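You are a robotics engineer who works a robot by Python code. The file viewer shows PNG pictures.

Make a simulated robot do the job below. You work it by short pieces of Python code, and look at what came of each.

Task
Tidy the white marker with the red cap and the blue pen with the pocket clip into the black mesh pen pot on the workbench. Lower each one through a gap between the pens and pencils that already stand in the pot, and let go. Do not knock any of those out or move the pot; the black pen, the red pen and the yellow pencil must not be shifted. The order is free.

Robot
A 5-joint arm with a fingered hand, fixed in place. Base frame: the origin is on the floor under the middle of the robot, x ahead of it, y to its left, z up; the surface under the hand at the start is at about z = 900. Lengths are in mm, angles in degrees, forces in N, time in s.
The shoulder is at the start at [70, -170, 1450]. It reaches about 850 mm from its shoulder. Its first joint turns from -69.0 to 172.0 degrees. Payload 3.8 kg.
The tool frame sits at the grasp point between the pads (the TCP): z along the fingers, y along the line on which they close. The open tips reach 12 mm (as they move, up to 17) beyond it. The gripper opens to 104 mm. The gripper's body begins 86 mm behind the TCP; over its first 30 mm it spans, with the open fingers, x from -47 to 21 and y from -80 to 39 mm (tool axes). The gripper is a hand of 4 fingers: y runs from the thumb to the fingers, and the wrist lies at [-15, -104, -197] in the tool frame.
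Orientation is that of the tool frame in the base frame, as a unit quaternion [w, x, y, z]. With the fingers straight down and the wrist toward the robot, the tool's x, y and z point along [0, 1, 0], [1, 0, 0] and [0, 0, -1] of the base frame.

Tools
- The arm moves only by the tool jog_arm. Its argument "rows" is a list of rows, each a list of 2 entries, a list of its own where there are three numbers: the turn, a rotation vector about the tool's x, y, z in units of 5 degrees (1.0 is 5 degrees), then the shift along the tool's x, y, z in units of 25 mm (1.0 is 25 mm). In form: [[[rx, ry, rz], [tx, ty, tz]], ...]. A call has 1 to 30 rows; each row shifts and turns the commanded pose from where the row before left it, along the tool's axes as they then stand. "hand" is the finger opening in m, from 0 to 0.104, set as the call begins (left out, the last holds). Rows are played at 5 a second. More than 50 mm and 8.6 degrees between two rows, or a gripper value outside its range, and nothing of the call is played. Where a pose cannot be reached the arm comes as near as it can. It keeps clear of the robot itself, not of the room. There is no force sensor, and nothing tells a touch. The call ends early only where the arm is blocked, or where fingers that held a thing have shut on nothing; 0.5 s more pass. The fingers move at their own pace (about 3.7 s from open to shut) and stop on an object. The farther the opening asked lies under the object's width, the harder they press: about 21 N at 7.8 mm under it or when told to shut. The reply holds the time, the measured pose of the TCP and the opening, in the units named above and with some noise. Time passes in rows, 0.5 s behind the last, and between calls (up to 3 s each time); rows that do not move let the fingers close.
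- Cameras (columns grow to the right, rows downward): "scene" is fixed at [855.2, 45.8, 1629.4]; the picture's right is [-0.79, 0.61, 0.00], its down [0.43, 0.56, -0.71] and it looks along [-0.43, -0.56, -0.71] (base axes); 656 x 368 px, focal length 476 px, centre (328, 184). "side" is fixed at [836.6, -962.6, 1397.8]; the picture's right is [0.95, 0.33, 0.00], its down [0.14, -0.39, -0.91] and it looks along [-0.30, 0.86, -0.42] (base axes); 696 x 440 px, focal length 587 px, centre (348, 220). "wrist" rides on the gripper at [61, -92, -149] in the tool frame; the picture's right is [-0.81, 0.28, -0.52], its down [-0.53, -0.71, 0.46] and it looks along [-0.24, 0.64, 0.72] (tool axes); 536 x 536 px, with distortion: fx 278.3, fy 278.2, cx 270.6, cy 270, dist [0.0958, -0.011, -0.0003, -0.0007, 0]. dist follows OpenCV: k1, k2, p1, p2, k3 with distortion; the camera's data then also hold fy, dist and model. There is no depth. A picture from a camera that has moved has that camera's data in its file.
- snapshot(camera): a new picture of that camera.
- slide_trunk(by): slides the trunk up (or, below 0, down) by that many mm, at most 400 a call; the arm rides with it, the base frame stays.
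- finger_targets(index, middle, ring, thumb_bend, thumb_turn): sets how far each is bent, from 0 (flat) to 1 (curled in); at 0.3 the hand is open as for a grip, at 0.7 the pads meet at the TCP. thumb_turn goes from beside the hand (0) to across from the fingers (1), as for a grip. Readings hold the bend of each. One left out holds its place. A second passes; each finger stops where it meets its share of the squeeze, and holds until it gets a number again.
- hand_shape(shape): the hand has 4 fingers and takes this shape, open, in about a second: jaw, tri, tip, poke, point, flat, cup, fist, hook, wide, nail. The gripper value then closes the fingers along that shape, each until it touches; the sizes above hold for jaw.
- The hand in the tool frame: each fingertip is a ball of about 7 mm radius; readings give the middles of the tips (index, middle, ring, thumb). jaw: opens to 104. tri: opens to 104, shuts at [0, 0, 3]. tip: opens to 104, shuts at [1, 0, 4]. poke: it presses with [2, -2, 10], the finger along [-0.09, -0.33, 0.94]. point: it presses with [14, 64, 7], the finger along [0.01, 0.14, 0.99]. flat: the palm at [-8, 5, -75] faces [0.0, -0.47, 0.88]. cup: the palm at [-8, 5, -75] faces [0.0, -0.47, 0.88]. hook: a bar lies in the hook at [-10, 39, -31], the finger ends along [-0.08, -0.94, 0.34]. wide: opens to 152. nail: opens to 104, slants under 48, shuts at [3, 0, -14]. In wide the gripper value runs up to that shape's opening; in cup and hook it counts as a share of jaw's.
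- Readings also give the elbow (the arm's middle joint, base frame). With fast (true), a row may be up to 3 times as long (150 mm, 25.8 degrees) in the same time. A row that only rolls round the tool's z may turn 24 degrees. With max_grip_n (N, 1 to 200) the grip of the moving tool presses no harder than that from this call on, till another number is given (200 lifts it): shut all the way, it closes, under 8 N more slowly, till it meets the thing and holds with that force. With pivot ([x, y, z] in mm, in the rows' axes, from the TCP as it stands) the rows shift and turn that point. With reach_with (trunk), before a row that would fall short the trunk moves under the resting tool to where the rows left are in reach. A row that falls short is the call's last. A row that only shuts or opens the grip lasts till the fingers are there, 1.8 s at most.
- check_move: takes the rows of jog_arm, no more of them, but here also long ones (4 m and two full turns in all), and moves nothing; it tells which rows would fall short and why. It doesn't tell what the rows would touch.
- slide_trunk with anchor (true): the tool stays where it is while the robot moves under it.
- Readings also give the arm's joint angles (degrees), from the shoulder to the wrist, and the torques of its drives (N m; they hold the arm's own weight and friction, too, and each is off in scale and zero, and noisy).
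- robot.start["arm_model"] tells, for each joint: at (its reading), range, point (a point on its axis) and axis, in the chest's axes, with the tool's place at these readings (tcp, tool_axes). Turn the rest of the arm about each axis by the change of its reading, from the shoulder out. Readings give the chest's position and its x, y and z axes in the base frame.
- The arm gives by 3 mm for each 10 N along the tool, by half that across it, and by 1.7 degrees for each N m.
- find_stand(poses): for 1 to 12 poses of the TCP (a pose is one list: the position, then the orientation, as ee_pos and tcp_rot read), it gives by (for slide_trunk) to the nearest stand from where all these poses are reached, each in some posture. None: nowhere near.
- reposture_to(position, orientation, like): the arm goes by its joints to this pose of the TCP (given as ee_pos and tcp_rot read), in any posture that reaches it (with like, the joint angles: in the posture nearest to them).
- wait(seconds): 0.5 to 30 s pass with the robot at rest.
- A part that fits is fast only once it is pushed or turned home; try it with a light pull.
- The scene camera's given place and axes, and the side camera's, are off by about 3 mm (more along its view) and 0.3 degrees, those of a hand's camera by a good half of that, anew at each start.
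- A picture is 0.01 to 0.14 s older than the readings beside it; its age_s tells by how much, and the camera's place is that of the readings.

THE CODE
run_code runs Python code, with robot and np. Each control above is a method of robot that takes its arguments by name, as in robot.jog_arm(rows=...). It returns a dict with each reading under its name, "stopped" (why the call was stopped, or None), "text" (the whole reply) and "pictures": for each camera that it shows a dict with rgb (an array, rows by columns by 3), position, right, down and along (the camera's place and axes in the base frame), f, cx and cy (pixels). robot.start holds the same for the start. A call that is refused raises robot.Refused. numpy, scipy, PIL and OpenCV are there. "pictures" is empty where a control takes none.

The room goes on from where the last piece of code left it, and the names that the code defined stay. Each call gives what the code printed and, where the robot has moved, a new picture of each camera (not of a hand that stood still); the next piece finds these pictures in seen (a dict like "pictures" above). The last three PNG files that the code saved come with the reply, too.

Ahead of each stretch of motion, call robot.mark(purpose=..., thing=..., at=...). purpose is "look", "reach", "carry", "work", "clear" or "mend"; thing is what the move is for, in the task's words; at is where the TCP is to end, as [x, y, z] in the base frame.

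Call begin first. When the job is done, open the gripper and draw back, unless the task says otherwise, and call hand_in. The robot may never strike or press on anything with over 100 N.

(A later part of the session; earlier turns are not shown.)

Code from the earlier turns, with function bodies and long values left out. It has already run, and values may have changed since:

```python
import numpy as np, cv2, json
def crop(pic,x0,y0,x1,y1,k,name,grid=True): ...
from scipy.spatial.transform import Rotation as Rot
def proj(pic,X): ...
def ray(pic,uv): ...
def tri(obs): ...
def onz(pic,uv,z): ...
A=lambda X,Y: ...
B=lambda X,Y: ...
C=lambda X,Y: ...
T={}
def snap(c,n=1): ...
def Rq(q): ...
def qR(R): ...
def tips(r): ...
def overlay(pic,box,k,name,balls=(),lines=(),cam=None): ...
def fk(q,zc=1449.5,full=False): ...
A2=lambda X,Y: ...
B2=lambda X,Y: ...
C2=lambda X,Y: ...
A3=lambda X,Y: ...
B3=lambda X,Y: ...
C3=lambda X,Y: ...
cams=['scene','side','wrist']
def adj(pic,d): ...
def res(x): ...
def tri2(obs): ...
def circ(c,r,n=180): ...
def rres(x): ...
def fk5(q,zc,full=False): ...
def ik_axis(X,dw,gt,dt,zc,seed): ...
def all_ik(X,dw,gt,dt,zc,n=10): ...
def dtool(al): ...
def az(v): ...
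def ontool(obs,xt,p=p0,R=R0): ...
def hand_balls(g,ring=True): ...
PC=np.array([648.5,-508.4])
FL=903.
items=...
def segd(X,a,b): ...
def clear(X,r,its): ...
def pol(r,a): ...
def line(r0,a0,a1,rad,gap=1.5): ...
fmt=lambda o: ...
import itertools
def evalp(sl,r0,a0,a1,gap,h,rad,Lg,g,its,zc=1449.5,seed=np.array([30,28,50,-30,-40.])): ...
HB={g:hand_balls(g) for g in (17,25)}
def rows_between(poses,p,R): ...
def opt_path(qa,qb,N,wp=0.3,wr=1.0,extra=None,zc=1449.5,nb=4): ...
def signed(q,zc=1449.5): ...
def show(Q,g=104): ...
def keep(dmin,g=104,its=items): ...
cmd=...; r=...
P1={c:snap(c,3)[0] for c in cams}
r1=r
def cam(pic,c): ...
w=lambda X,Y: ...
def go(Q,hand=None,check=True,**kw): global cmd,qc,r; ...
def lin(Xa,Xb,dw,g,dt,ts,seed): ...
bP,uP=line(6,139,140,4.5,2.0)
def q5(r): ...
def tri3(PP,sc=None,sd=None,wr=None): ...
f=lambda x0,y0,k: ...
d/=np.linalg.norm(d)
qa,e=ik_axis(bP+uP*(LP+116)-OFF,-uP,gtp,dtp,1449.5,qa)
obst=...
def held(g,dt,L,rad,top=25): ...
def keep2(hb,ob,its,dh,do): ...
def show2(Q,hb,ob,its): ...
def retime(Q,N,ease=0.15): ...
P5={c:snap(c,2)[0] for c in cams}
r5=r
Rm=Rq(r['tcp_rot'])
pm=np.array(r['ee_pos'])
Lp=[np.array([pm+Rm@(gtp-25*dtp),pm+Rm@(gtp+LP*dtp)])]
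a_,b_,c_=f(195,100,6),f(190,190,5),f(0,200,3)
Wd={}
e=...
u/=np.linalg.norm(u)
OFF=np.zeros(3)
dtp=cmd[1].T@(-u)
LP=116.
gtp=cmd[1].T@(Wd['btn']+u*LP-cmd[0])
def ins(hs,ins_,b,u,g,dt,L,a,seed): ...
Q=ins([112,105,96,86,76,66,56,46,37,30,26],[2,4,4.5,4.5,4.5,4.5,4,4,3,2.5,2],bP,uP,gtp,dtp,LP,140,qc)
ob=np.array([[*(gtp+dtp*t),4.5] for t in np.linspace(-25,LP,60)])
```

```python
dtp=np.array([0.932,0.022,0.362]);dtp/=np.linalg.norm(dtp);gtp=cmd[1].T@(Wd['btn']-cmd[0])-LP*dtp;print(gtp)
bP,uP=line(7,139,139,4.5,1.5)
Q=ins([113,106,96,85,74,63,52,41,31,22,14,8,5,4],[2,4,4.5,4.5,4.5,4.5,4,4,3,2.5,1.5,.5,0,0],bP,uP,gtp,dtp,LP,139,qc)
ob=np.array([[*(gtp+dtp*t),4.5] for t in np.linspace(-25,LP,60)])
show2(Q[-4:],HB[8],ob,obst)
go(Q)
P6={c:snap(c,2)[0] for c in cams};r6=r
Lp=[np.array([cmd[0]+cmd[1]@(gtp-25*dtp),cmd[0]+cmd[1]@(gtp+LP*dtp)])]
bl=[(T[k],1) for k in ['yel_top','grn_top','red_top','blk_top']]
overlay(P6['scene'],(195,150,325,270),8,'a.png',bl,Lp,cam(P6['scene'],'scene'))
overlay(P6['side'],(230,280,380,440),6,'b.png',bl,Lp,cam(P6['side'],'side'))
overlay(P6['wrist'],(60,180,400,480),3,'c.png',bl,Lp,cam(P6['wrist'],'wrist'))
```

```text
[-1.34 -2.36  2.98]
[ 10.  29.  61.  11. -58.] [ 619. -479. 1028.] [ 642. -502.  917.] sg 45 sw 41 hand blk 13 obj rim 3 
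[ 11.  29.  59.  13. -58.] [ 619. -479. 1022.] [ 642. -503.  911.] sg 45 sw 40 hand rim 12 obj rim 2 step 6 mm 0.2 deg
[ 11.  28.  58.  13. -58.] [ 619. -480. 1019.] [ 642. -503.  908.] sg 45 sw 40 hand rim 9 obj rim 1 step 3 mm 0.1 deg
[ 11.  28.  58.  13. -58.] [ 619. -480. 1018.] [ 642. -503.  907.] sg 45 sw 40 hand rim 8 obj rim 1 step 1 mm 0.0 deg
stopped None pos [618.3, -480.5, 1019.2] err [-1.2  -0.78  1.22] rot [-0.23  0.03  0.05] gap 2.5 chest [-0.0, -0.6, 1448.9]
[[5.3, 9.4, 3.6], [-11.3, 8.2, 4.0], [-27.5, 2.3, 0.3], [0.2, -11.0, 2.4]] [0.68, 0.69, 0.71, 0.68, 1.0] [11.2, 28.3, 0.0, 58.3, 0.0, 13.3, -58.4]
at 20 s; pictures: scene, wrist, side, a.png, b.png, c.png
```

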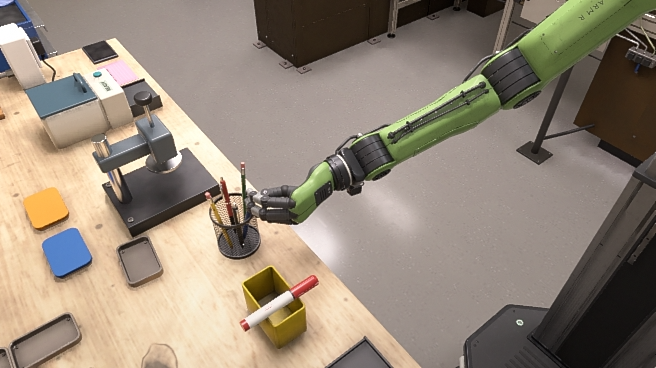

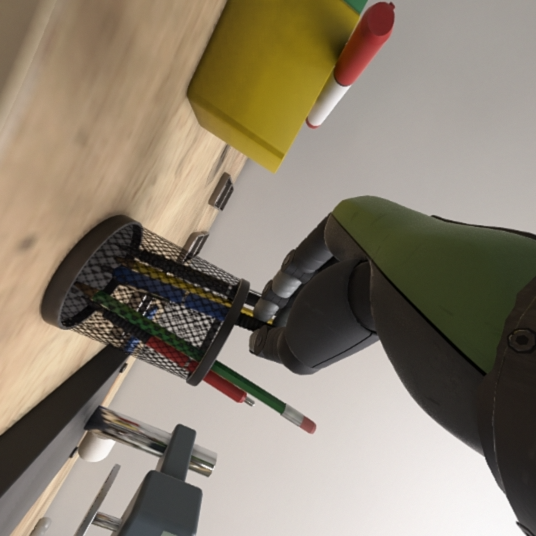

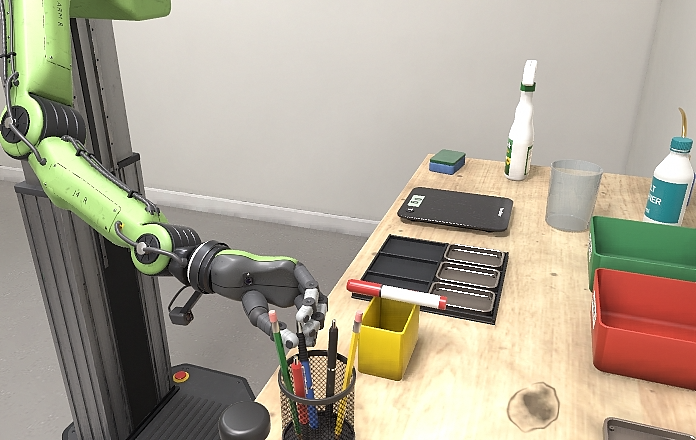

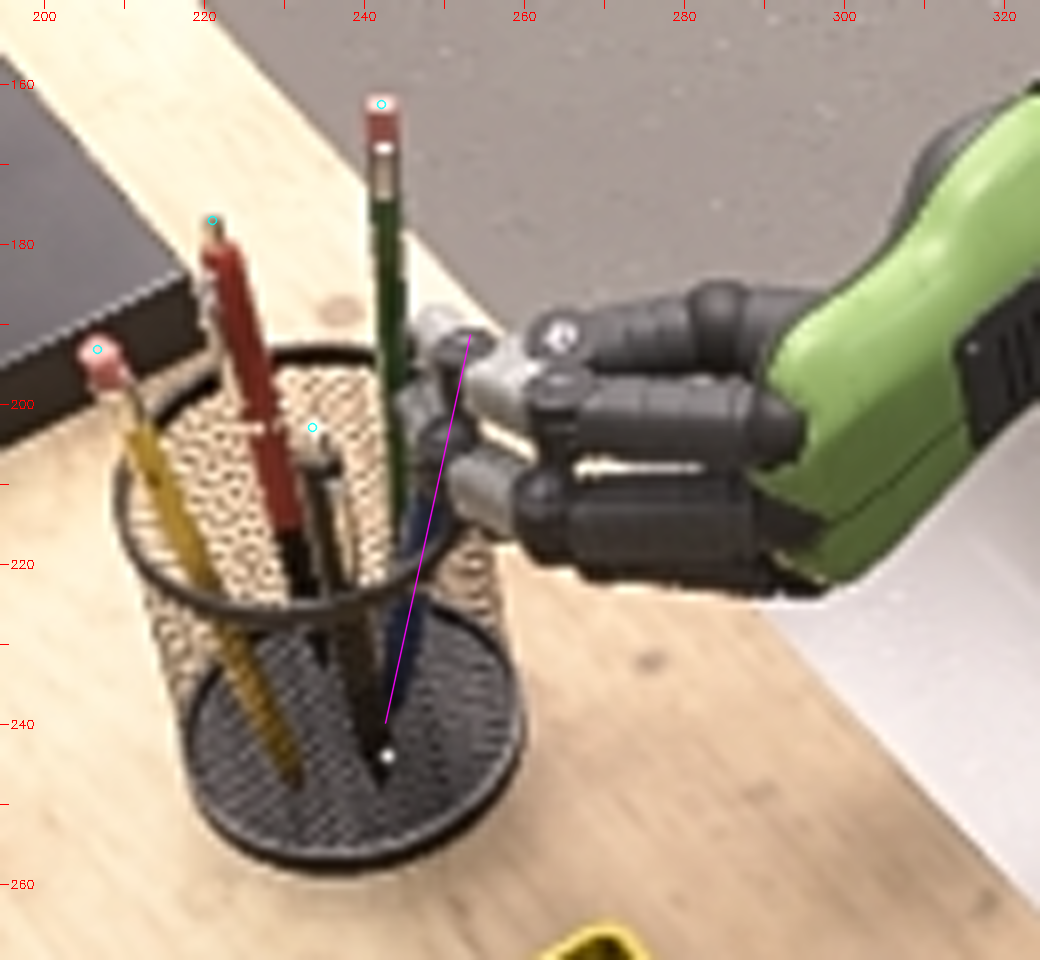

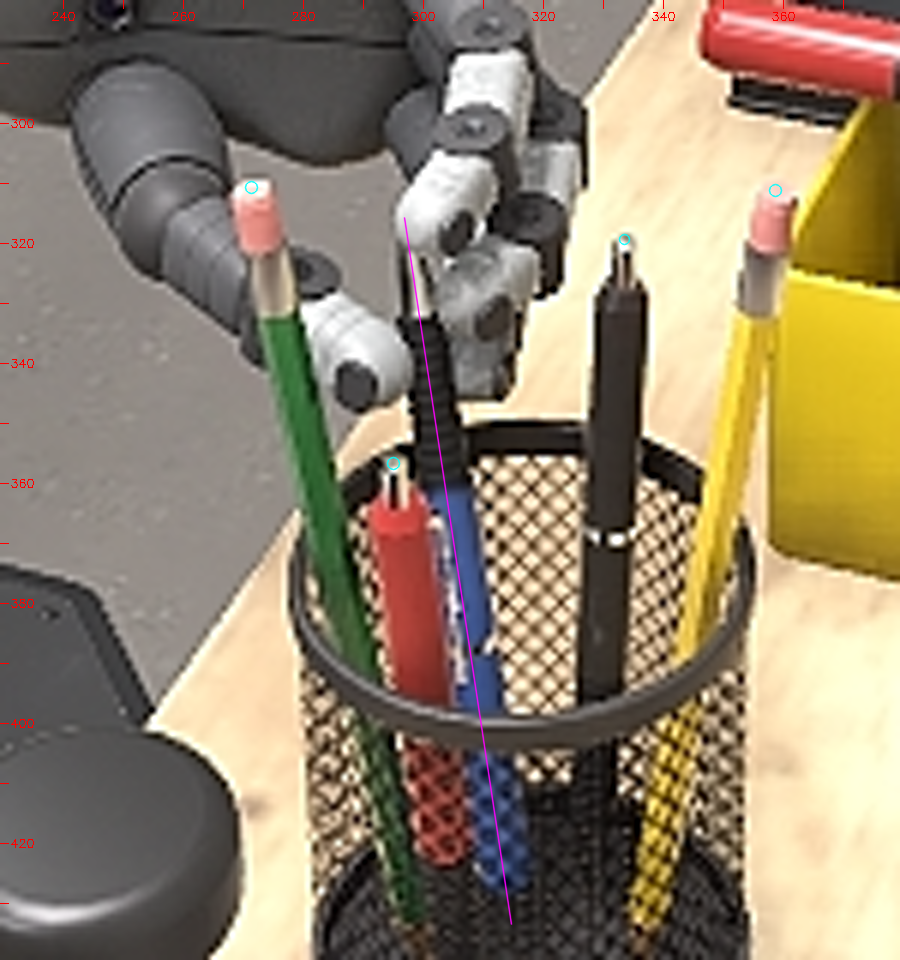

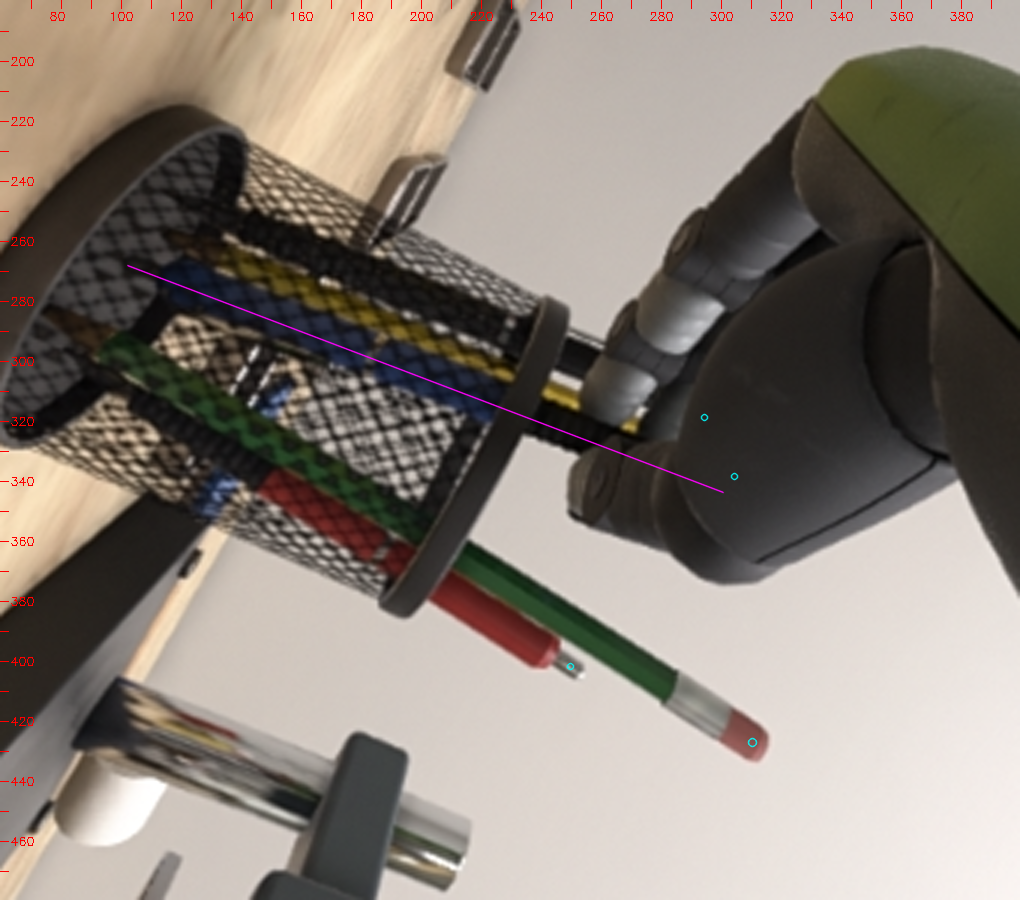

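```python
robot.mark(purpose='clear',thing='blue pen with the pocket clip',at=[float(v) for v in cmd[0]+uP*62])
go([qc],hand=0.019,check=False)
P7={c:snap(c,2)[0] for c in cams};r7=r
overlay(P7['scene'],(195,150,325,270),8,'a.png',bl,Lp,cam(P7['scene'],'scene'))
overlay(P7['side'],(230,280,380,440),6,'b.png',bl,Lp,cam(P7['side'],'side'))
overlay(P7['wrist'],(60,180,400,480),3,'c.png',bl,Lp,cam(P6['wrist'],'wrist'))
```

```text
stopped None pos [618.5, -480.7, 1019.2] err [-1.   -0.98  1.22] rot [-0.23  0.03  0.05] gap 17.0 chest [-0.0, -0.7, 1448.9]
[[5.3, 17.4, 4.0], [-11.4, 17.2, 4.4], [-27.6, 17.4, -0.5], [0.7, -17.7, 2.9]] [0.62, 0.62, 0.63, 0.63, 1.0] [11.3, 28.3, 0.0, 58.2, 0.0, 13.3, -58.4]
at 21 s; pictures: scene, wrist, side, a.png, b.png, c.png
```

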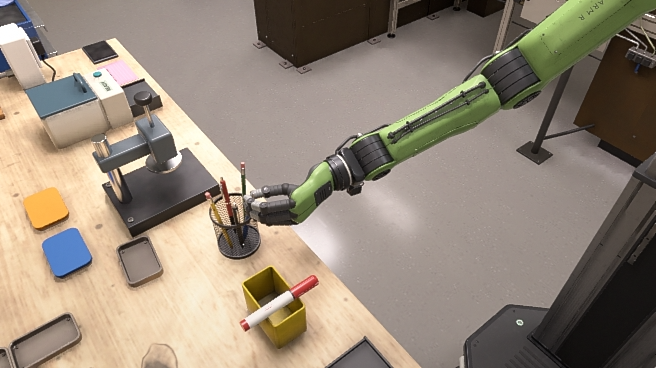

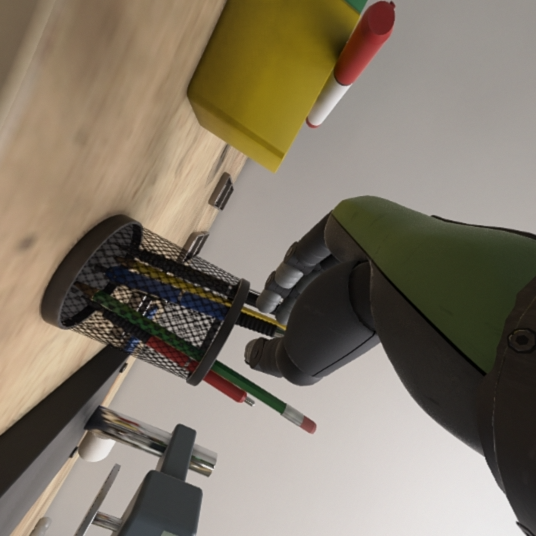

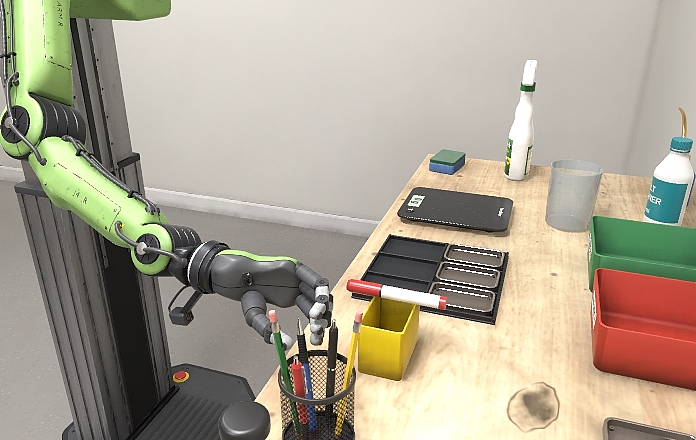

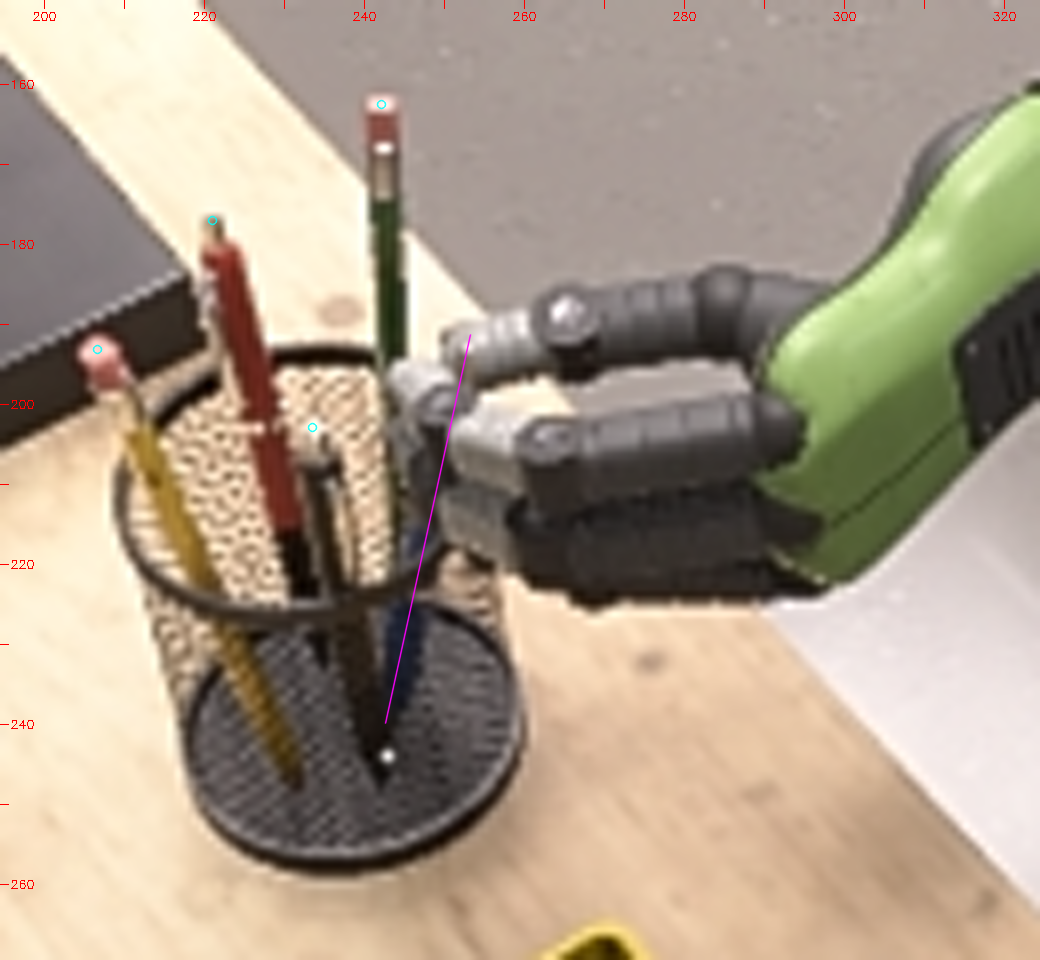

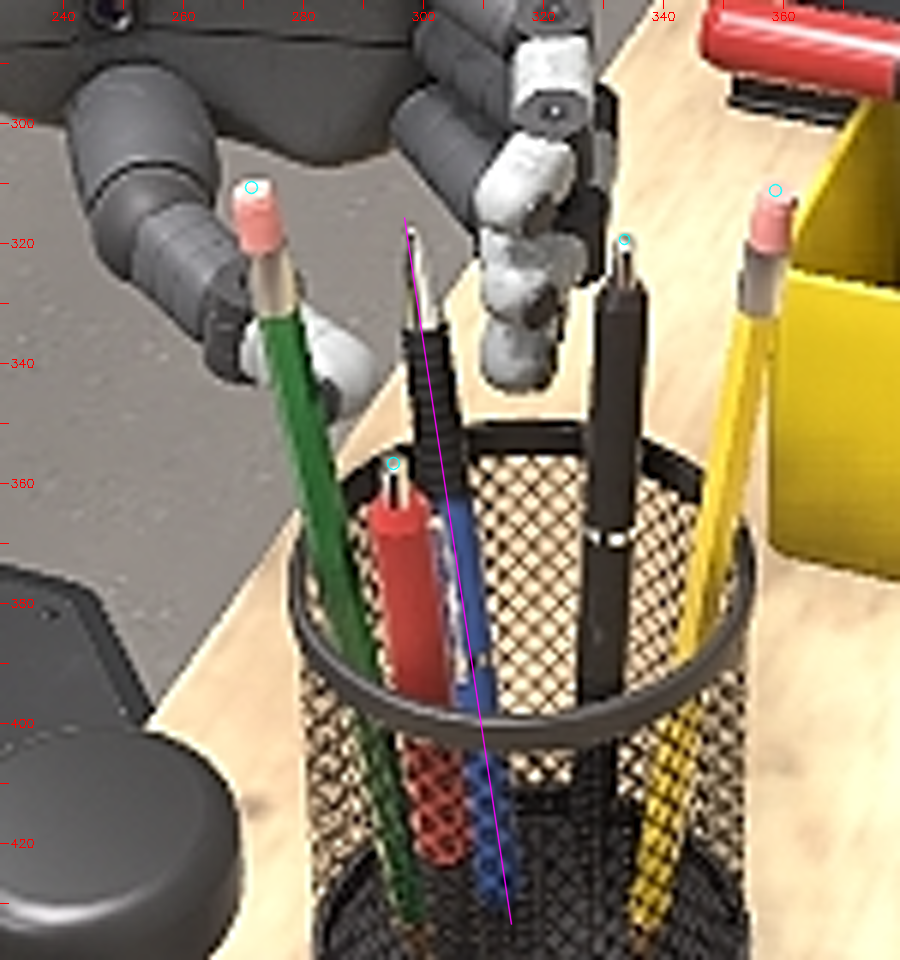

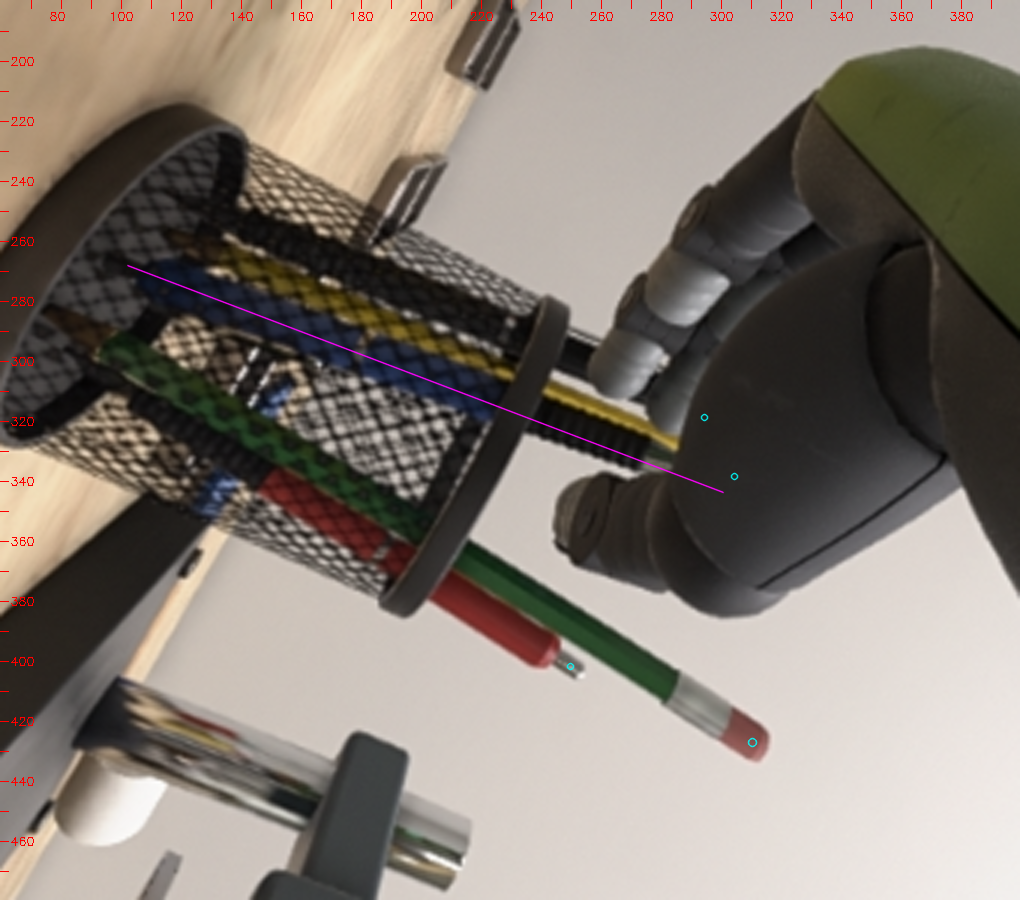

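```python
def hb_world(rr,g):
    hb=hand_balls(g);idx=[k*21+j for k in range(4) for j in (0,6,13,20)]
    return [(np.array(rr['ee_pos'])+Rq(rr['tcp_rot'])@b[:3],b[3]) for b in hb[idx]]
overlay(P7['side'],(225,245,345,365),8,'a.png',hb_world(r7,20.5),[],cam(P7['side'],'side'))
overlay(P7['scene'],(230,165,330,240),9,'b.png',hb_world(r7,20.5),[],cam(P7['scene'],'scene'))
overlay(P1['wrist'],(220,190,420,410),4,'c.png',hb_world(r1,27),[],cam(P1['wrist'],'wrist'))
idx=[k*21+j for k in range(4) for j in (0,6,13,20)]
print(hand_balls(20.5)[idx])
```

```text
[[ 13.    31.   -81.    10.5 ]
 [  9.    31.1  -34.93  10.  ]
 [  7.    25.97  -7.25   8.5 ]
 [  6.    17.55   6.42   7.  ]
 [-13.    37.   -83.    10.5 ]
 [-12.    40.75 -33.75  10.  ]
 [-11.    30.06  -6.62   8.5 ]
 [-11.    17.55   4.47   7.  ]
 [-37.    33.   -82.    10.5 ]
 [-32.    34.18 -38.11  10.  ]
 [-30.    26.55 -11.52   8.5 ]
 [-28.    17.55   2.94   7.  ]
 [  0.   -30.   -76.    17.  ]
 [  0.   -26.76 -45.71  12.  ]
 [  0.   -21.04 -15.09  10.  ]
 [  0.   -17.55   6.46   7.3 ]]
at 21 s; pictures: a.png, b.png, c.png
```

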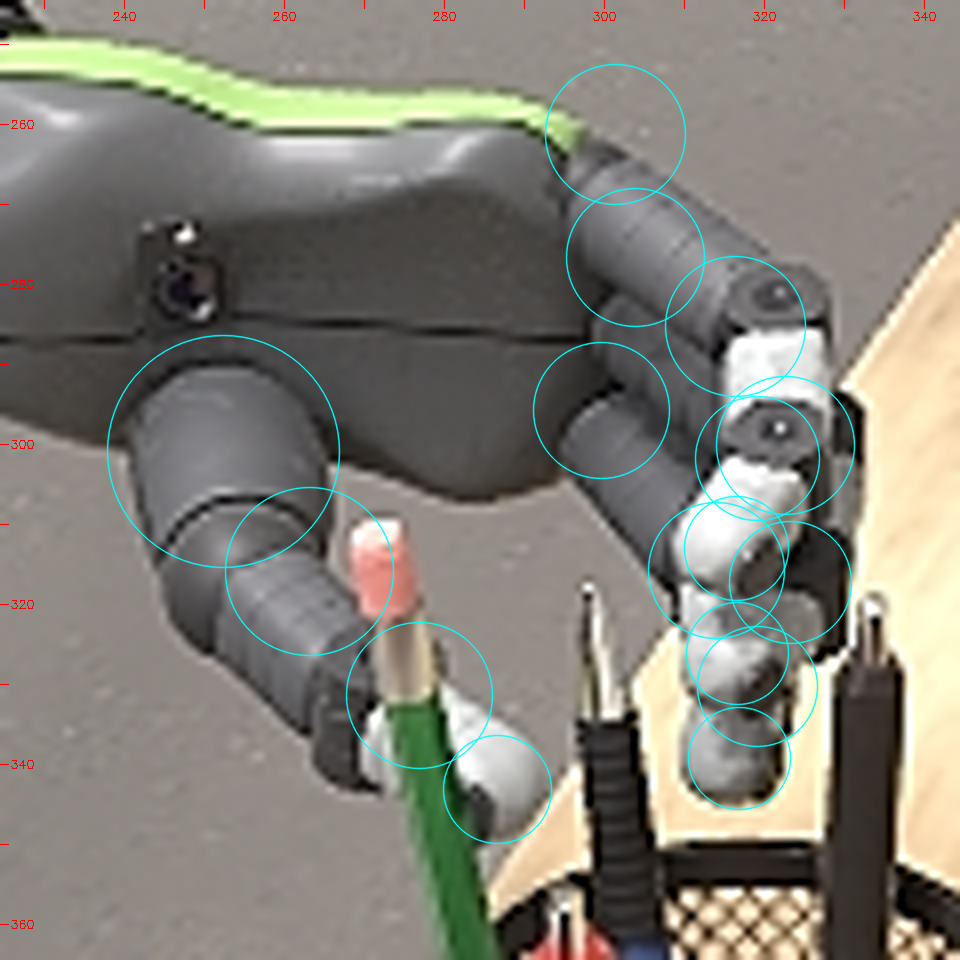

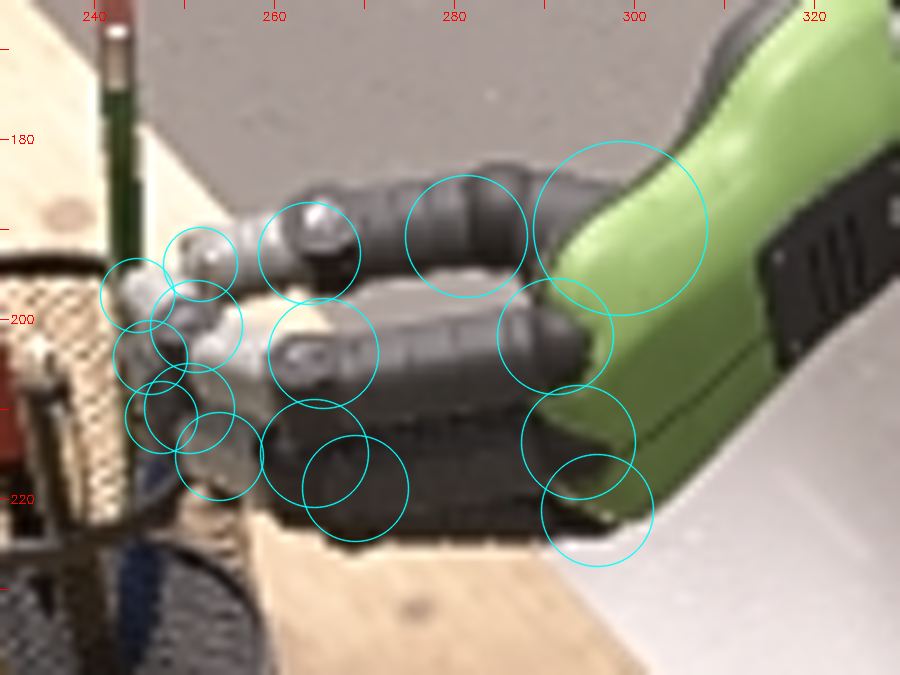

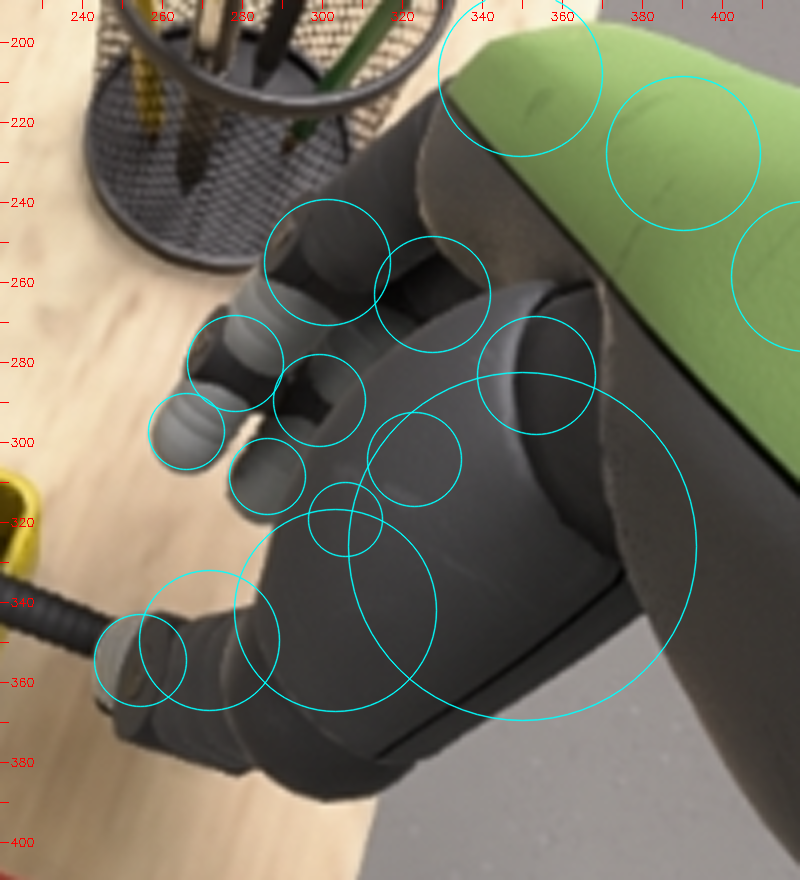

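```python
a_,b_,c_=f(230,165,9),f(225,245,8),f(60,180,3)
Rm=Rq(r7['tcp_rot']);pm=np.array(r7['ee_pos'])
for n,o in {'rPIPtop':(a_(305,355),b_(775,292),None),'rDIPtop':(a_(180,318),b_(780,429),None),'tMCP':(a_(497,215),b_(228,572),c_(728,520)),
  'tIP':(a_(320,238),b_(372,715),c_(622,525)),'rMCP':(a_(545,340),b_(590,195),None),'rtip':(a_(145,292),b_(728,548),None)}.items():
    X,e=tri3(P7,*o);print(n,Rm.T@(X-pm),e)
def ontool2(PP,c,uv,xt,rr):
    R=Rq(rr['tcp_rot']);o,d=ray(cam(PP[c],c),uv);o=R.T@(o-rr['ee_pos']);d=R.T@d;return o+d*(xt-o[0])/d[0]
for n,c,uv,xts in [('tIPtop','scene',a_(320,218),(-9,-5)),('tIPbot','wrist',c_(592,518),(9,13)),('iDIP','wrist',c_(628,305),(14,16)),('iPIP','wrist',c_(686,212),(17,20)),('tbase','side',b_(205,430),(0,5)),('iMCP','side',b_(600,440),(10,13)),('mPIP','scene',a_(295,475),(-12,)),('mMCP','scene',a_(560,440),(-12,)),('palmcam','side',b_(185,285),(-15,-10))]:
    print(n,[ontool2(P7,c,uv,x,r7) for x in xts])
# P5 (shut on the pen): hub tops
a5,b5=f(195,100,6),f(190,190,5);R5=Rq(r5['tcp_rot'])
for n,o in {'mDIPtop':(a5(403,338),b5(556,137),None),'mPIPtop':(a5(488,373),b5(579,66),None),'tIPtop':(a5(484,260),b5(348,186),None)}.items():
    X,e=tri3(P5,*o);print(n,R5.T@(X-r5['ee_pos']),e)
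b7=f(230,280,6)
for n,o in {'cone':(None,b7(425,325),c_(645,452)),'blk':(None,b7(442,498),c_(497,400)),'end':(None,b7(497,910),c_(135,268))}.items():
    print(n,tri3(P7,*o))
```

```text
rPIPtop [-37.32  39.58 -37.02] [array([0., 0.]), array([-0.1, -0. ])]
rDIPtop [-35.14  29.28 -10.35] [array([ 0.1, -0. ]), array([0. , 0.1])]
tMCP [  1.94 -35.03 -51.23] [array([ 0.8, -0.1]), array([1.7, 0. ]), array([-1.2,  3.7])]
tIP [  1.92 -26.54 -16.14] [array([0.4, 0.3]), array([ 0.9, -0.4]), array([-0.8,  2.6])]
rMCP [-30.13  27.49 -77.81] [array([ 0.1, -0.1]), array([0.1, 0.1])]
rtip [-27.75  16.48   1.89] [array([-0.1,  0.1]), array([-0.2, -0.1])]
tIPtop [array([ -9.  , -22.23, -18.89]), array([ -5.  , -26.11, -17.1 ])]
tIPbot [array([  9.  , -27.89, -18.67]), array([ 13.  , -32.55, -28.47])]
iDIP [array([ 14.  ,  24.38, -10.35]), array([ 16.  ,  19.67, -16.1 ])]
iPIP [array([ 17.  ,  36.31, -32.73]), array([ 20.  ,  28.01, -40.45])]
tbase [array([  0.  , -31.07, -81.86]), array([  5.  , -29.33, -88.08])]
iMCP [array([ 10.  ,  26.77, -70.71]), array([ 13.  ,  28.18, -74.28])]
mPIP [array([-12.  ,  46.13, -31.33])]
mMCP [array([-12.  ,  35.57, -79.07])]
palmcam [array([-15.  , -28.9 , -97.52]), array([ -10.  ,  -27.08, -104.16])]
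mDIPtop [-17.73  22.22  -4.13] [array([-0.1,  0.1]), array([-0.2, -0.1])]
mPIPtop [-19.3   38.5  -28.97] [array([-0.3,  0.4]), array([-0.6, -0.4])]
tIPtop [ -7.06 -19.23 -16.49] [array([ 0.1, -0.1]), array([0.1, 0.1])]
cone (array([ 619.73, -481.69, 1023.82]), [array([ 0.2, -1.1]), array([-1.8,  0.2])])
blk (array([ 624.86, -488.05,  990.62]), [array([ 0.2, -0.6]), array([-1.1,  0.3])])
end (array([ 639.72, -502.51,  909.33]), [array([ 0.3, -0.3]), array([-0.7,  0.3])])
at 21 s; pictures: none, as the robot has not moved
```

```python
chains={'i':([(13,28,-76),(10,35,-34),(7,25,-10),(5.3,17.4,4)],[10,9.5,8.5,7]),
'm':([(-12,35.5,-79),(-11.5,45,-31),(-11,31,-5.5),(-11.4,17.2,4.4)],[10,9.5,8.5,7]),
'r':([(-30,27.5,-78),(-29,39.5,-37),(-28,29.3,-10.5),(-27.6,17.4,0)],[10,9.5,8.5,7]),
't':([(0,-31,-82),(2,-35,-51),(1,-26,-17.5),(0.7,-17.7,2.9)],[15,12,10,7.3])}
_hb=hand_balls
def hand_balls2(g):
    h=_hb(g);n=np.array([0,-.47,.88]);pal=[[*(np.array([x,5,-75])+t*np.array([0,.88,.47])-15*n),15] for x in (-32,-19,-6,7) for t in np.linspace(-70,12,9)]
    return np.concatenate([h[:84],pal,h[-3:]])
HB={g:hand_balls2(g) for g in (8,17,20,25,36)}
it2=dict(items,blue=(np.array([641.5,-504,903]),np.array([616.5,-479,1040]),4.5))
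gt=np.array([0,0,3.5])
for sl in [25,32]:
  for h in [5,14,24]:
    out=[]
    for r0,a0,a1,gap in itertools.product([12,15,18],[320],[314,320,326,332,338,344],[2,5]):
        o,o2,q,e,R,ln=evalp(sl,r0,a0,a1,gap,h,8.5,121,25,it2)
        if e<0.5: out.append((min(min(o.values()),min(o2.values())+3),(sl,r0,a0,a1,gap),'az %.0f lean %.0f'%(az(-R[:,2]),ln),fmt(o),'|',fmt(o2)))
    out.sort(key=lambda t:-t[0])
    for o in out[:4]: print(h,'%.1f'%o[0],*o[1:])
```

```text
5 2.1 (25, 12, 320, 344, 2) az 111 lean 10 yel 2.1 blk 10.9 grn 22.0 red 14.8 blue 7.0 rim 17.0 | yel 6.0 blk 14.7 grn 16.9 red 4.2 blue 7.9
5 1.2 (25, 12, 320, 338, 2) az 110 lean 10 yel 1.2 blk 13.7 grn 19.3 red 11.5 blue 7.9 rim 17.2 | yel 6.1 blk 14.8 grn 16.9 red 4.2 blue 7.9
5 1.1 (25, 15, 320, 344, 2) az 113 lean 9 yel 1.1 blk 11.7 grn 20.9 red 14.6 blue 4.8 rim 17.4 | yel 6.6 blk 17.0 grn 19.3 red 4.9 blue 10.7
5 0.1 (25, 18, 320, 344, 2) az 114 lean 8 yel 0.1 blk 12.6 grn 19.7 red 14.5 blue 2.5 rim 17.8 | yel 6.4 blk 19.5 grn 21.7 red 6.0 blue 13.6
14 2.6 (25, 12, 320, 344, 2) az 111 lean 10 yel 2.6 blk 13.3 grn 24.6 red 16.8 blue 14.9 rim 25.9 | yel 6.0 blk 14.7 grn 16.9 red 4.2 blue 7.9
14 1.6 (25, 12, 320, 338, 2) az 110 lean 10 yel 1.6 blk 16.2 grn 21.8 red 13.3 blue 15.8 rim 26.2 | yel 6.1 blk 14.8 grn 16.9 red 4.2 blue 7.9
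14 1.4 (25, 15, 320, 344, 2) az 112 lean 9 yel 1.4 blk 13.7 grn 23.3 red 16.7 blue 12.7 rim 26.4 | yel 6.6 blk 17.0 grn 19.3 red 4.9 blue 10.7
14 0.3 (25, 15, 320, 338, 2) az 112 lean 8 yel 0.3 blk 16.6 grn 20.4 red 13.1 blue 13.6 rim 26.7 | yel 6.7 blk 17.1 grn 19.2 red 4.8 blue 10.8
24 3.2 (25, 12, 320, 344, 2) az 111 lean 10 yel 3.2 blk 18.1 grn 27.4 red 19.4 blue 24.2 rim 35.9 | yel 6.0 blk 14.7 grn 16.9 red 4.2 blue 7.9
24 2.2 (25, 12, 320, 338, 2) az 110 lean 10 yel 2.2 blk 21.2 grn 24.5 red 15.7 blue 25.0 rim 36.2 | yel 6.1 blk 14.8 grn 16.9 red 4.2 blue 7.9
24 1.7 (25, 15, 320, 344, 2) az 112 lean 9 yel 1.7 blk 17.9 grn 26.1 red 19.2 blue 22.0 rim 36.3 | yel 6.6 blk 17.0 grn 19.3 red 4.9 blue 10.7
24 0.6 (25, 12, 320, 332, 2) az 109 lean 9 yel 0.6 blk 24.2 grn 21.1 red 11.9 blue 25.7 rim 36.4 | yel 6.2 blk 14.8 grn 16.8 red 4.1 blue 7.9
5 3.4 (32, 12, 320, 344, 2) az 105 lean 10 yel 3.4 blk 9.5 grn 25.1 red 15.6 blue 13.4 rim 17.3 | yel 6.0 blk 14.7 grn 16.9 red 4.2 blue 7.9
5 3.0 (32, 12, 320, 338, 2) az 104 lean 10 yel 3.0 blk 12.4 grn 22.8 red 12.4 blue 14.2 rim 17.5 | yel 6.1 blk 14.8 grn 16.9 red 4.2 blue 7.9
5 2.4 (32, 15, 320, 344, 2) az 107 lean 9 yel 2.4 blk 10.0 grn 24.0 red 15.4 blue 11.1 rim 17.7 | yel 6.6 blk 17.0 grn 19.3 red 4.9 blue 10.7
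5 2.1 (32, 12, 320, 332, 2) az 104 lean 9 yel 2.1 blk 15.3 grn 20.0 red 9.0 blue 14.8 rim 17.8 | yel 6.2 blk 14.8 grn 16.8 red 4.1 blue 7.9
14 4.0 (32, 12, 320, 344, 2) az 105 lean 10 yel 4.0 blk 13.3 grn 27.8 red 17.6 blue 21.3 rim 26.2 | yel 6.0 blk 14.7 grn 16.9 red 4.2 blue 7.9
14 3.5 (32, 12, 320, 338, 2) az 104 lean 10 yel 3.5 blk 16.3 grn 25.2 red 14.2 blue 22.1 rim 26.5 | yel 6.1 blk 14.8 grn 16.9 red 4.2 blue 7.9
14 2.7 (32, 15, 320, 344, 2) az 107 lean 9 yel 2.7 blk 13.2 grn 26.5 red 17.4 blue 19.1 rim 26.6 | yel 6.6 blk 17.0 grn 19.3 red 4.9 blue 10.7
14 2.5 (32, 12, 320, 332, 2) az 103 lean 9 yel 2.5 blk 19.2 grn 22.3 red 10.6 blue 22.7 rim 26.7 | yel 6.2 blk 14.8 grn 16.8 red 4.1 blue 7.9
24 4.6 (32, 12, 320, 344, 2) az 105 lean 10 yel 4.6 blk 19.2 grn 30.8 red 20.1 blue 30.1 rim 36.1 | yel 6.0 blk 14.7 grn 16.9 red 4.2 blue 7.9
24 4.1 (32, 12, 320, 338, 2) az 104 lean 10 yel 4.1 blk 22.0 grn 28.0 red 16.5 blue 30.9 rim 36.4 | yel 6.1 blk 14.8 grn 16.9 red 4.2 blue 7.9
24 3.1 (32, 15, 320, 344, 2) az 107 lean 9 yel 3.1 blk 18.7 grn 29.4 red 19.8 blue 27.9 rim 36.6 | yel 6.6 blk 17.0 grn 19.3 red 4.9 blue 10.7
24 3.0 (32, 12, 320, 332, 2) az 103 lean 9 yel 3.0 blk 25.0 grn 24.9 red 12.7 blue 31.6 rim 36.7 | yel 6.2 blk 14.8 grn 16.8 red 4.1 blue 7.9
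at 21 s; pictures: none, as the robot has not moved
```

```python
from scipy.optimize import minimize
def evalm(x,dt,g,L,h,zc,its,hb,seed=np.array([38,28,50,-40,-40.])):
    b=np.array([*(PC+x[:2]),FL]);t=np.array([*(PC+x[2:4]),994.5]);u=(t-b)/np.linalg.norm(t-b)
    q,e=ik_axis(b+u*L+[0,0,h],-u,g,dt,zc,seed);p,R=fk5(q,zc);W=p+hb[:,:3]@R.T
    zs=np.arange(0,66,5);W=np.concatenate([W+[0,0,z] for z in zs]);o=clear(W,np.tile(hb[:,3],len(zs)),its)
    o2=clear(b+np.linspace(8,128,40)[:,None]*u,8.5,its)
    return o,o2,q,e,R,u
it3={k:(a+(b-a)*0.08,b,4.5 if k in('blk','red','blue') else 4) for k,(a,b,rr) in it2.items()}
def best(dt,g,L,h,zc,hb,x0=np.array([9,-7,24,-11.])):
    def cost(x):
        o,o2,q,e,R,u=evalm(x,dt,g,L,h,zc,it3,hb);rm=o2.pop('rim')
        v=np.array(list(o.values())+[a+3 for a in o2.values()])
        return np.log(np.exp(-v).sum())+2*max(0,1.5-rm)**2+max(0,rm-4)**2+e
    x=minimize(cost,x0,method='Nelder-Mead',options=dict(maxfev=160,initial_simplex=x0+np.vstack([np.zeros(4),2*np.eye(4)]))).x
    o,o2,q,e,R,u=evalm(x,dt,g,L,h,zc,it3,hb)
    print(h,zc,x.round(1),'a1 %.0f'%az(x[2:]),q.round(0),'yaz %.0f lean %.0f'%(az(R[:,1]),np.degrees(np.arccos(u[2]))),fmt(o),'|',fmt(o2));return x
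for sl in [32,40,48]:
    print(sl)
    for zc in [1449.5,1320,1220]:
        best(dtool(sl),gt,121,10,zc,HB[25])
```

```text
32
10 1449.5 [  3.8   9.6  23.1 -13.9] a1 -31 [ 49.  25.  30. -37. -42.] yaz 11 lean 18 yel 2.9 blk 21.1 grn 22.9 red 7.3 blue 27.3 rim 18.8 | yel 1.8 blk 1.1 grn 18.3 red 15.7 blue 1.8 rim 1.3
10 1320 [  3.    4.2  21.7 -16.1] a1 -37 [ 48.  28.  57. -63. -42.] yaz 9 lean 17 yel 3.4 blk 20.4 grn 22.5 red 5.8 blue 26.5 rim 19.3 | yel 4.4 blk 6.1 grn 15.5 red 11.2 blue 1.5 rim 1.4
10 1220 [  4.6   6.5  22.3 -15.3] a1 -34 [ 56.  29.  62. -75. -44.] yaz 8 lean 17 yel 4.5 blk 19.5 grn 23.3 red 6.5 blue 26.7 rim 19.5 | yel 2.2 blk 4.1 grn 17.6 red 13.6 blue 2.5 rim 1.3
40
10 1449.5 [  4.8   3.8  22.2 -15.5] a1 -35 [ 56.  25.  19. -36. -39.] yaz 8 lean 16 yel 5.4 blk 24.1 grn 23.9 red 6.8 blue 31.9 rim 20.4 | yel 3.1 blk 6.5 grn 17.0 red 11.7 blue 3.2 rim 1.4
10 1320 [  4.9   0.9  22.2 -15.5] a1 -35 [ 52.  28.  51. -65. -38.] yaz 5 lean 15 yel 6.5 blk 21.4 grn 25.3 red 7.9 blue 31.0 rim 20.9 | yel 4.3 blk 9.1 grn 16.5 red 9.6 blue 4.2 rim 1.3
10 1220 [  5.    0.8  22.2 -15.5] a1 -35 [ 60.  29.  57. -77. -42.] yaz 6 lean 15 yel 6.4 blk 21.5 grn 25.3 red 7.9 blue 30.9 rim 20.9 | yel 4.3 blk 9.2 grn 16.5 red 9.6 blue 4.3 rim 1.3
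48
10 1449.5 [  8.5  -3.6  22.2 -15.9] a1 -36 [ 59.  25.  14. -35. -36.] yaz 5 lean 11 yel 6.8 blk 25.1 grn 24.5 red 7.9 blue 33.4 rim 23.1 | yel 4.9 blk 13.7 grn 19.0 red 8.3 blue 8.9 rim 1.4
10 1320 [  6.1  -3.8  22.4 -15.4] a1 -35 [ 56.  28.  46. -66. -35.] yaz 2 lean 12 yel 9.1 blk 22.5 grn 27.1 red 9.8 blue 34.0 rim 22.2 | yel 6.2 blk 13.5 grn 16.9 red 6.8 blue 7.2 rim 1.4
10 1220 [  6.1  -3.6  22.3 -15.5] a1 -35 [ 64.  29.  51. -78. -39.] yaz 3 lean 12 yel 8.8 blk 23.0 grn 26.8 red 9.5 blue 34.0 rim 22.2 | yel 6.1 blk 13.3 grn 16.9 red 6.9 blue 7.1 rim 1.4
at 21 s; pictures: none, as the robot has not moved
```

```python
SM=38;dtm=dtool(SM);gtm=np.array([-0.85,-0.4,4.7]);MK=np.array([627.5,-306.0,984.6])
qgm,e=ik_axis(MK,np.array([1,0,0.]),gtm,dtm,1449.5,np.array([22,15,73,-65,106.]));pgm,Rgm=fk5(qgm,1449.5);print(qgm,e,pgm,Rgm)
qpm,e=ik_axis(MK-36*Rgm[:,2],np.array([1,0,0.]),gtm,dtm,1449.5,qgm)
ob2=dict(obst,blue=it2['blue']);ob2['box']=(np.array([682,-360,945.]),np.array([682,-300,945.]),40)
X0=cmd[0]+cmd[1]@gtp;back=-cmd[1][:,2]*44+np.array([0,0,10.]);print(back)
Qb=lin(X0,X0+back,-uP,gtp,dtp,[.07,.22,.45,.72,1],qc)
dum=np.array([[0,0,-60,1.]])
show2([qc]+Qb,HB[20],dum,ob2)
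Qr=retime(opt_path(Qb[-1],qpm,20,0.3,0.6,keep2(HB[36],dum,ob2,36,1)),27,0.12)
show2(Qr,HB[36],dum,ob2)
print(robot.check_move(rows=rows_between([fk5(q,1449.5) for q in [Qb[-1]]+list(Qr[1:])+[qgm]],*cmd))['text'])
```

```text
[ 19.59  15.16  78.79 -68.18 109.4 ] 2.850489719374903e-13 [ 625.28 -308.25  988.2 ] [[ 0.79  0.    0.62]
 [-0.28 -0.89  0.35]
 [ 0.55 -0.45 -0.7 ]]
[-30.43  31.4   14.91]
[ 11.  28.  58.  13. -58.] [ 619. -480. 1018.] [ 578. -437. 1025.] sg 45 sw 40 hand blue 4 obj blue 54 
[ 11.  28.  59.  13. -58.] [ 617. -478. 1019.] [ 576. -435. 1026.] sg 45 sw 40 hand blue 4 obj blue 56 step 3 mm 0.3 deg
[  9.  29.  62.  12. -58.] [ 613. -473. 1021.] [ 571. -431. 1028.] sg 46 sw 41 hand blue 6 obj blue 62 step 7 mm 0.7 deg
[  7.  29.  65.  11. -57.] [ 606. -466. 1025.] [ 563. -424. 1031.] sg 46 sw 42 hand blue 12 obj blue 72 step 11 mm 1.1 deg
[  4.  30.  69.   9. -57.] [ 597. -457. 1029.] [ 554. -417. 1035.] sg 47 sw 44 hand blue 19 obj blue 83 step 13 mm 1.2 deg
[  2.  31.  73.   8. -56.] [ 589. -448. 1033.] [ 544. -409. 1039.] sg 48 sw 46 hand blue 29 obj blue 95 step 13 mm 1.3 deg
[  2.  31.  73.   8. -56.] [ 589. -448. 1033.] [ 544. -409. 1039.] sg 48 sw 46 hand blue 32 obj blue 95 
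[  2.  30.  74.   7. -54.] [ 590. -447. 1032.] [ 546. -408. 1040.] sg 47 sw 45 hand blue 31 obj blue 95 step 2 mm 2.2 deg
[  2.  30.  75.   5. -50.] [ 592. -445. 1031.] [ 548. -405. 1042.] sg 46 sw 45 hand blue 31 obj blue 95 step 3 mm 4.4 deg
[  3.  30.  76.   2. -44.] [ 594. -442. 1029.] [ 552. -402. 1046.] sg 43 sw 44 hand blue 32 obj blue 95 step 5 mm 6.7 deg
[  3.  30.  77.  -2. -37.] [ 597. -438. 1028.] [ 556. -399. 1049.] sg 41 sw 43 hand blue 34 obj blue 95 step 5 mm 7.3 deg
[  4.  30.  78.  -5. -30.] [ 599. -434. 1027.] [ 560. -396. 1053.] sg 38 sw 42 hand blue 37 obj blue 95 step 5 mm 7.3 deg
[  4.  29.  79.  -8. -24.] [ 601. -430. 1026.] [ 564. -394. 1057.] sg 35 sw 41 hand blue 37 obj blue 96 step 5 mm 7.3 deg
[  5.  29.  80. -12. -17.] [ 602. -425. 1025.] [ 568. -392. 1061.] sg 32 sw 40 hand blue 36 obj blue 96 step 5 mm 7.3 deg
[  5.  29.  81. -15. -10.] [ 604. -421. 1025.] [ 571. -390. 1064.] sg 29 sw 39 hand blue 36 obj blue 97 step 4 mm 7.4 deg
[  6.  29.  82. -19.  -3.] [ 605. -417. 1025.] [ 574. -389. 1068.] sg 26 sw 38 hand blue 35 obj blue 98 step 5 mm 7.4 deg
[  7.  28.  83. -22.   3.] [ 606. -412. 1024.] [ 576. -388. 1070.] sg 23 sw 37 hand blue 35 obj blue 99 step 5 mm 7.5 deg
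[  7.  28.  84. -26.  10.] [ 606. -408. 1024.] [ 578. -387. 1072.] sg 20 sw 36 hand blue 36 obj blue 99 step 5 mm 7.5 deg
[  8.  28.  84. -29.  17.] [ 607. -403. 1023.] [ 580. -386. 1074.] sg 17 sw 36 hand blue 37 obj blue 100 step 5 mm 7.5 deg
[  9.  27.  85. -32.  24.] [ 607. -398. 1023.] [ 581. -385. 1075.] sg 14 sw 35 hand blue 39 obj blue 101 step 5 mm 7.6 deg
[  9.  27.  85. -36.  30.] [ 607. -392. 1023.] [ 582. -384. 1076.] sg 11 sw 34 hand blue 39 obj blue 102 step 5 mm 7.6 deg
[ 10.  27.  86. -39.  37.] [ 607. -387. 1023.] [ 583. -383. 1077.] sg 8 sw 33 hand blue 40 obj blue 103 step 5 mm 7.6 deg
[ 10.  26.  86. -43.  44.] [ 607. -382. 1023.] [ 583. -382. 1078.] sg 5 sw 32 hand blue 40 obj blue 104 step 5 mm 7.6 deg
[ 11.  26.  87. -46.  50.] [ 607. -378. 1024.] [ 582. -380. 1079.] sg 2 sw 31 hand blue 41 obj blue 106 step 5 mm 7.6 deg
[ 11.  25.  88. -49.  57.] [ 607. -373. 1025.] [ 582. -379. 1079.] sg -1 sw 30 hand blue 43 obj blue 108 step 5 mm 7.6 deg
[ 12.  25.  88. -53.  64.] [ 607. -368. 1026.] [ 580. -377. 1079.] sg -4 sw 29 hand marker 40 obj blue 110 step 5 mm 7.6 deg
[ 12.  24.  88. -56.  71.] [ 606. -362. 1026.] [ 579. -375. 1079.] sg -7 sw 28 hand marker 36 obj marker 110 step 5 mm 7.7 deg
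[ 13.  23.  89. -59.  77.] [ 606. -357. 1026.] [ 577. -371. 1077.] sg -10 sw 27 hand marker 33 obj marker 108 step 6 mm 7.7 deg
[ 14.  22.  89. -63.  84.] [ 605. -351. 1025.] [ 575. -367. 1074.] sg -14 sw 26 hand marker 30 obj marker 104 step 6 mm 7.8 deg
[ 14.  21.  89. -66.  91.] [ 605. -344. 1023.] [ 573. -361. 1070.] sg -17 sw 25 hand marker 26 obj marker 99 step 7 mm 7.8 deg
[ 15.  20.  89. -69.  97.] [ 605. -336. 1020.] [ 571. -355. 1066.] sg -20 sw 23 hand marker 24 obj marker 93 step 8 mm 7.8 deg
[ 15.  19.  88. -71. 104.] [ 604. -328. 1017.] [ 569. -348. 1061.] sg -23 sw 22 hand marker 22 obj marker 87 step 8 mm 7.2 deg
[ 16.  18.  88. -73. 108.] [ 603. -323. 1015.] [ 567. -343. 1058.] sg -24 sw 21 hand marker 22 obj marker 83 step 6 mm 4.7 deg
[ 16.  18.  88. -74. 110.] [ 603. -321. 1014.] [ 566. -340. 1057.] sg -25 sw 20 hand marker 21 obj marker 82 step 3 mm 2.3 deg
every row is in reach
fingertips at the last pose, as now bent (base frame): [[632.0, -324.0, 982.0], [618.0, -319.0, 973.0], [602.0, -316.0, 966.0], [626.0, -291.0, 995.0]]
at 21 s; pictures: scene, wrist, side
```

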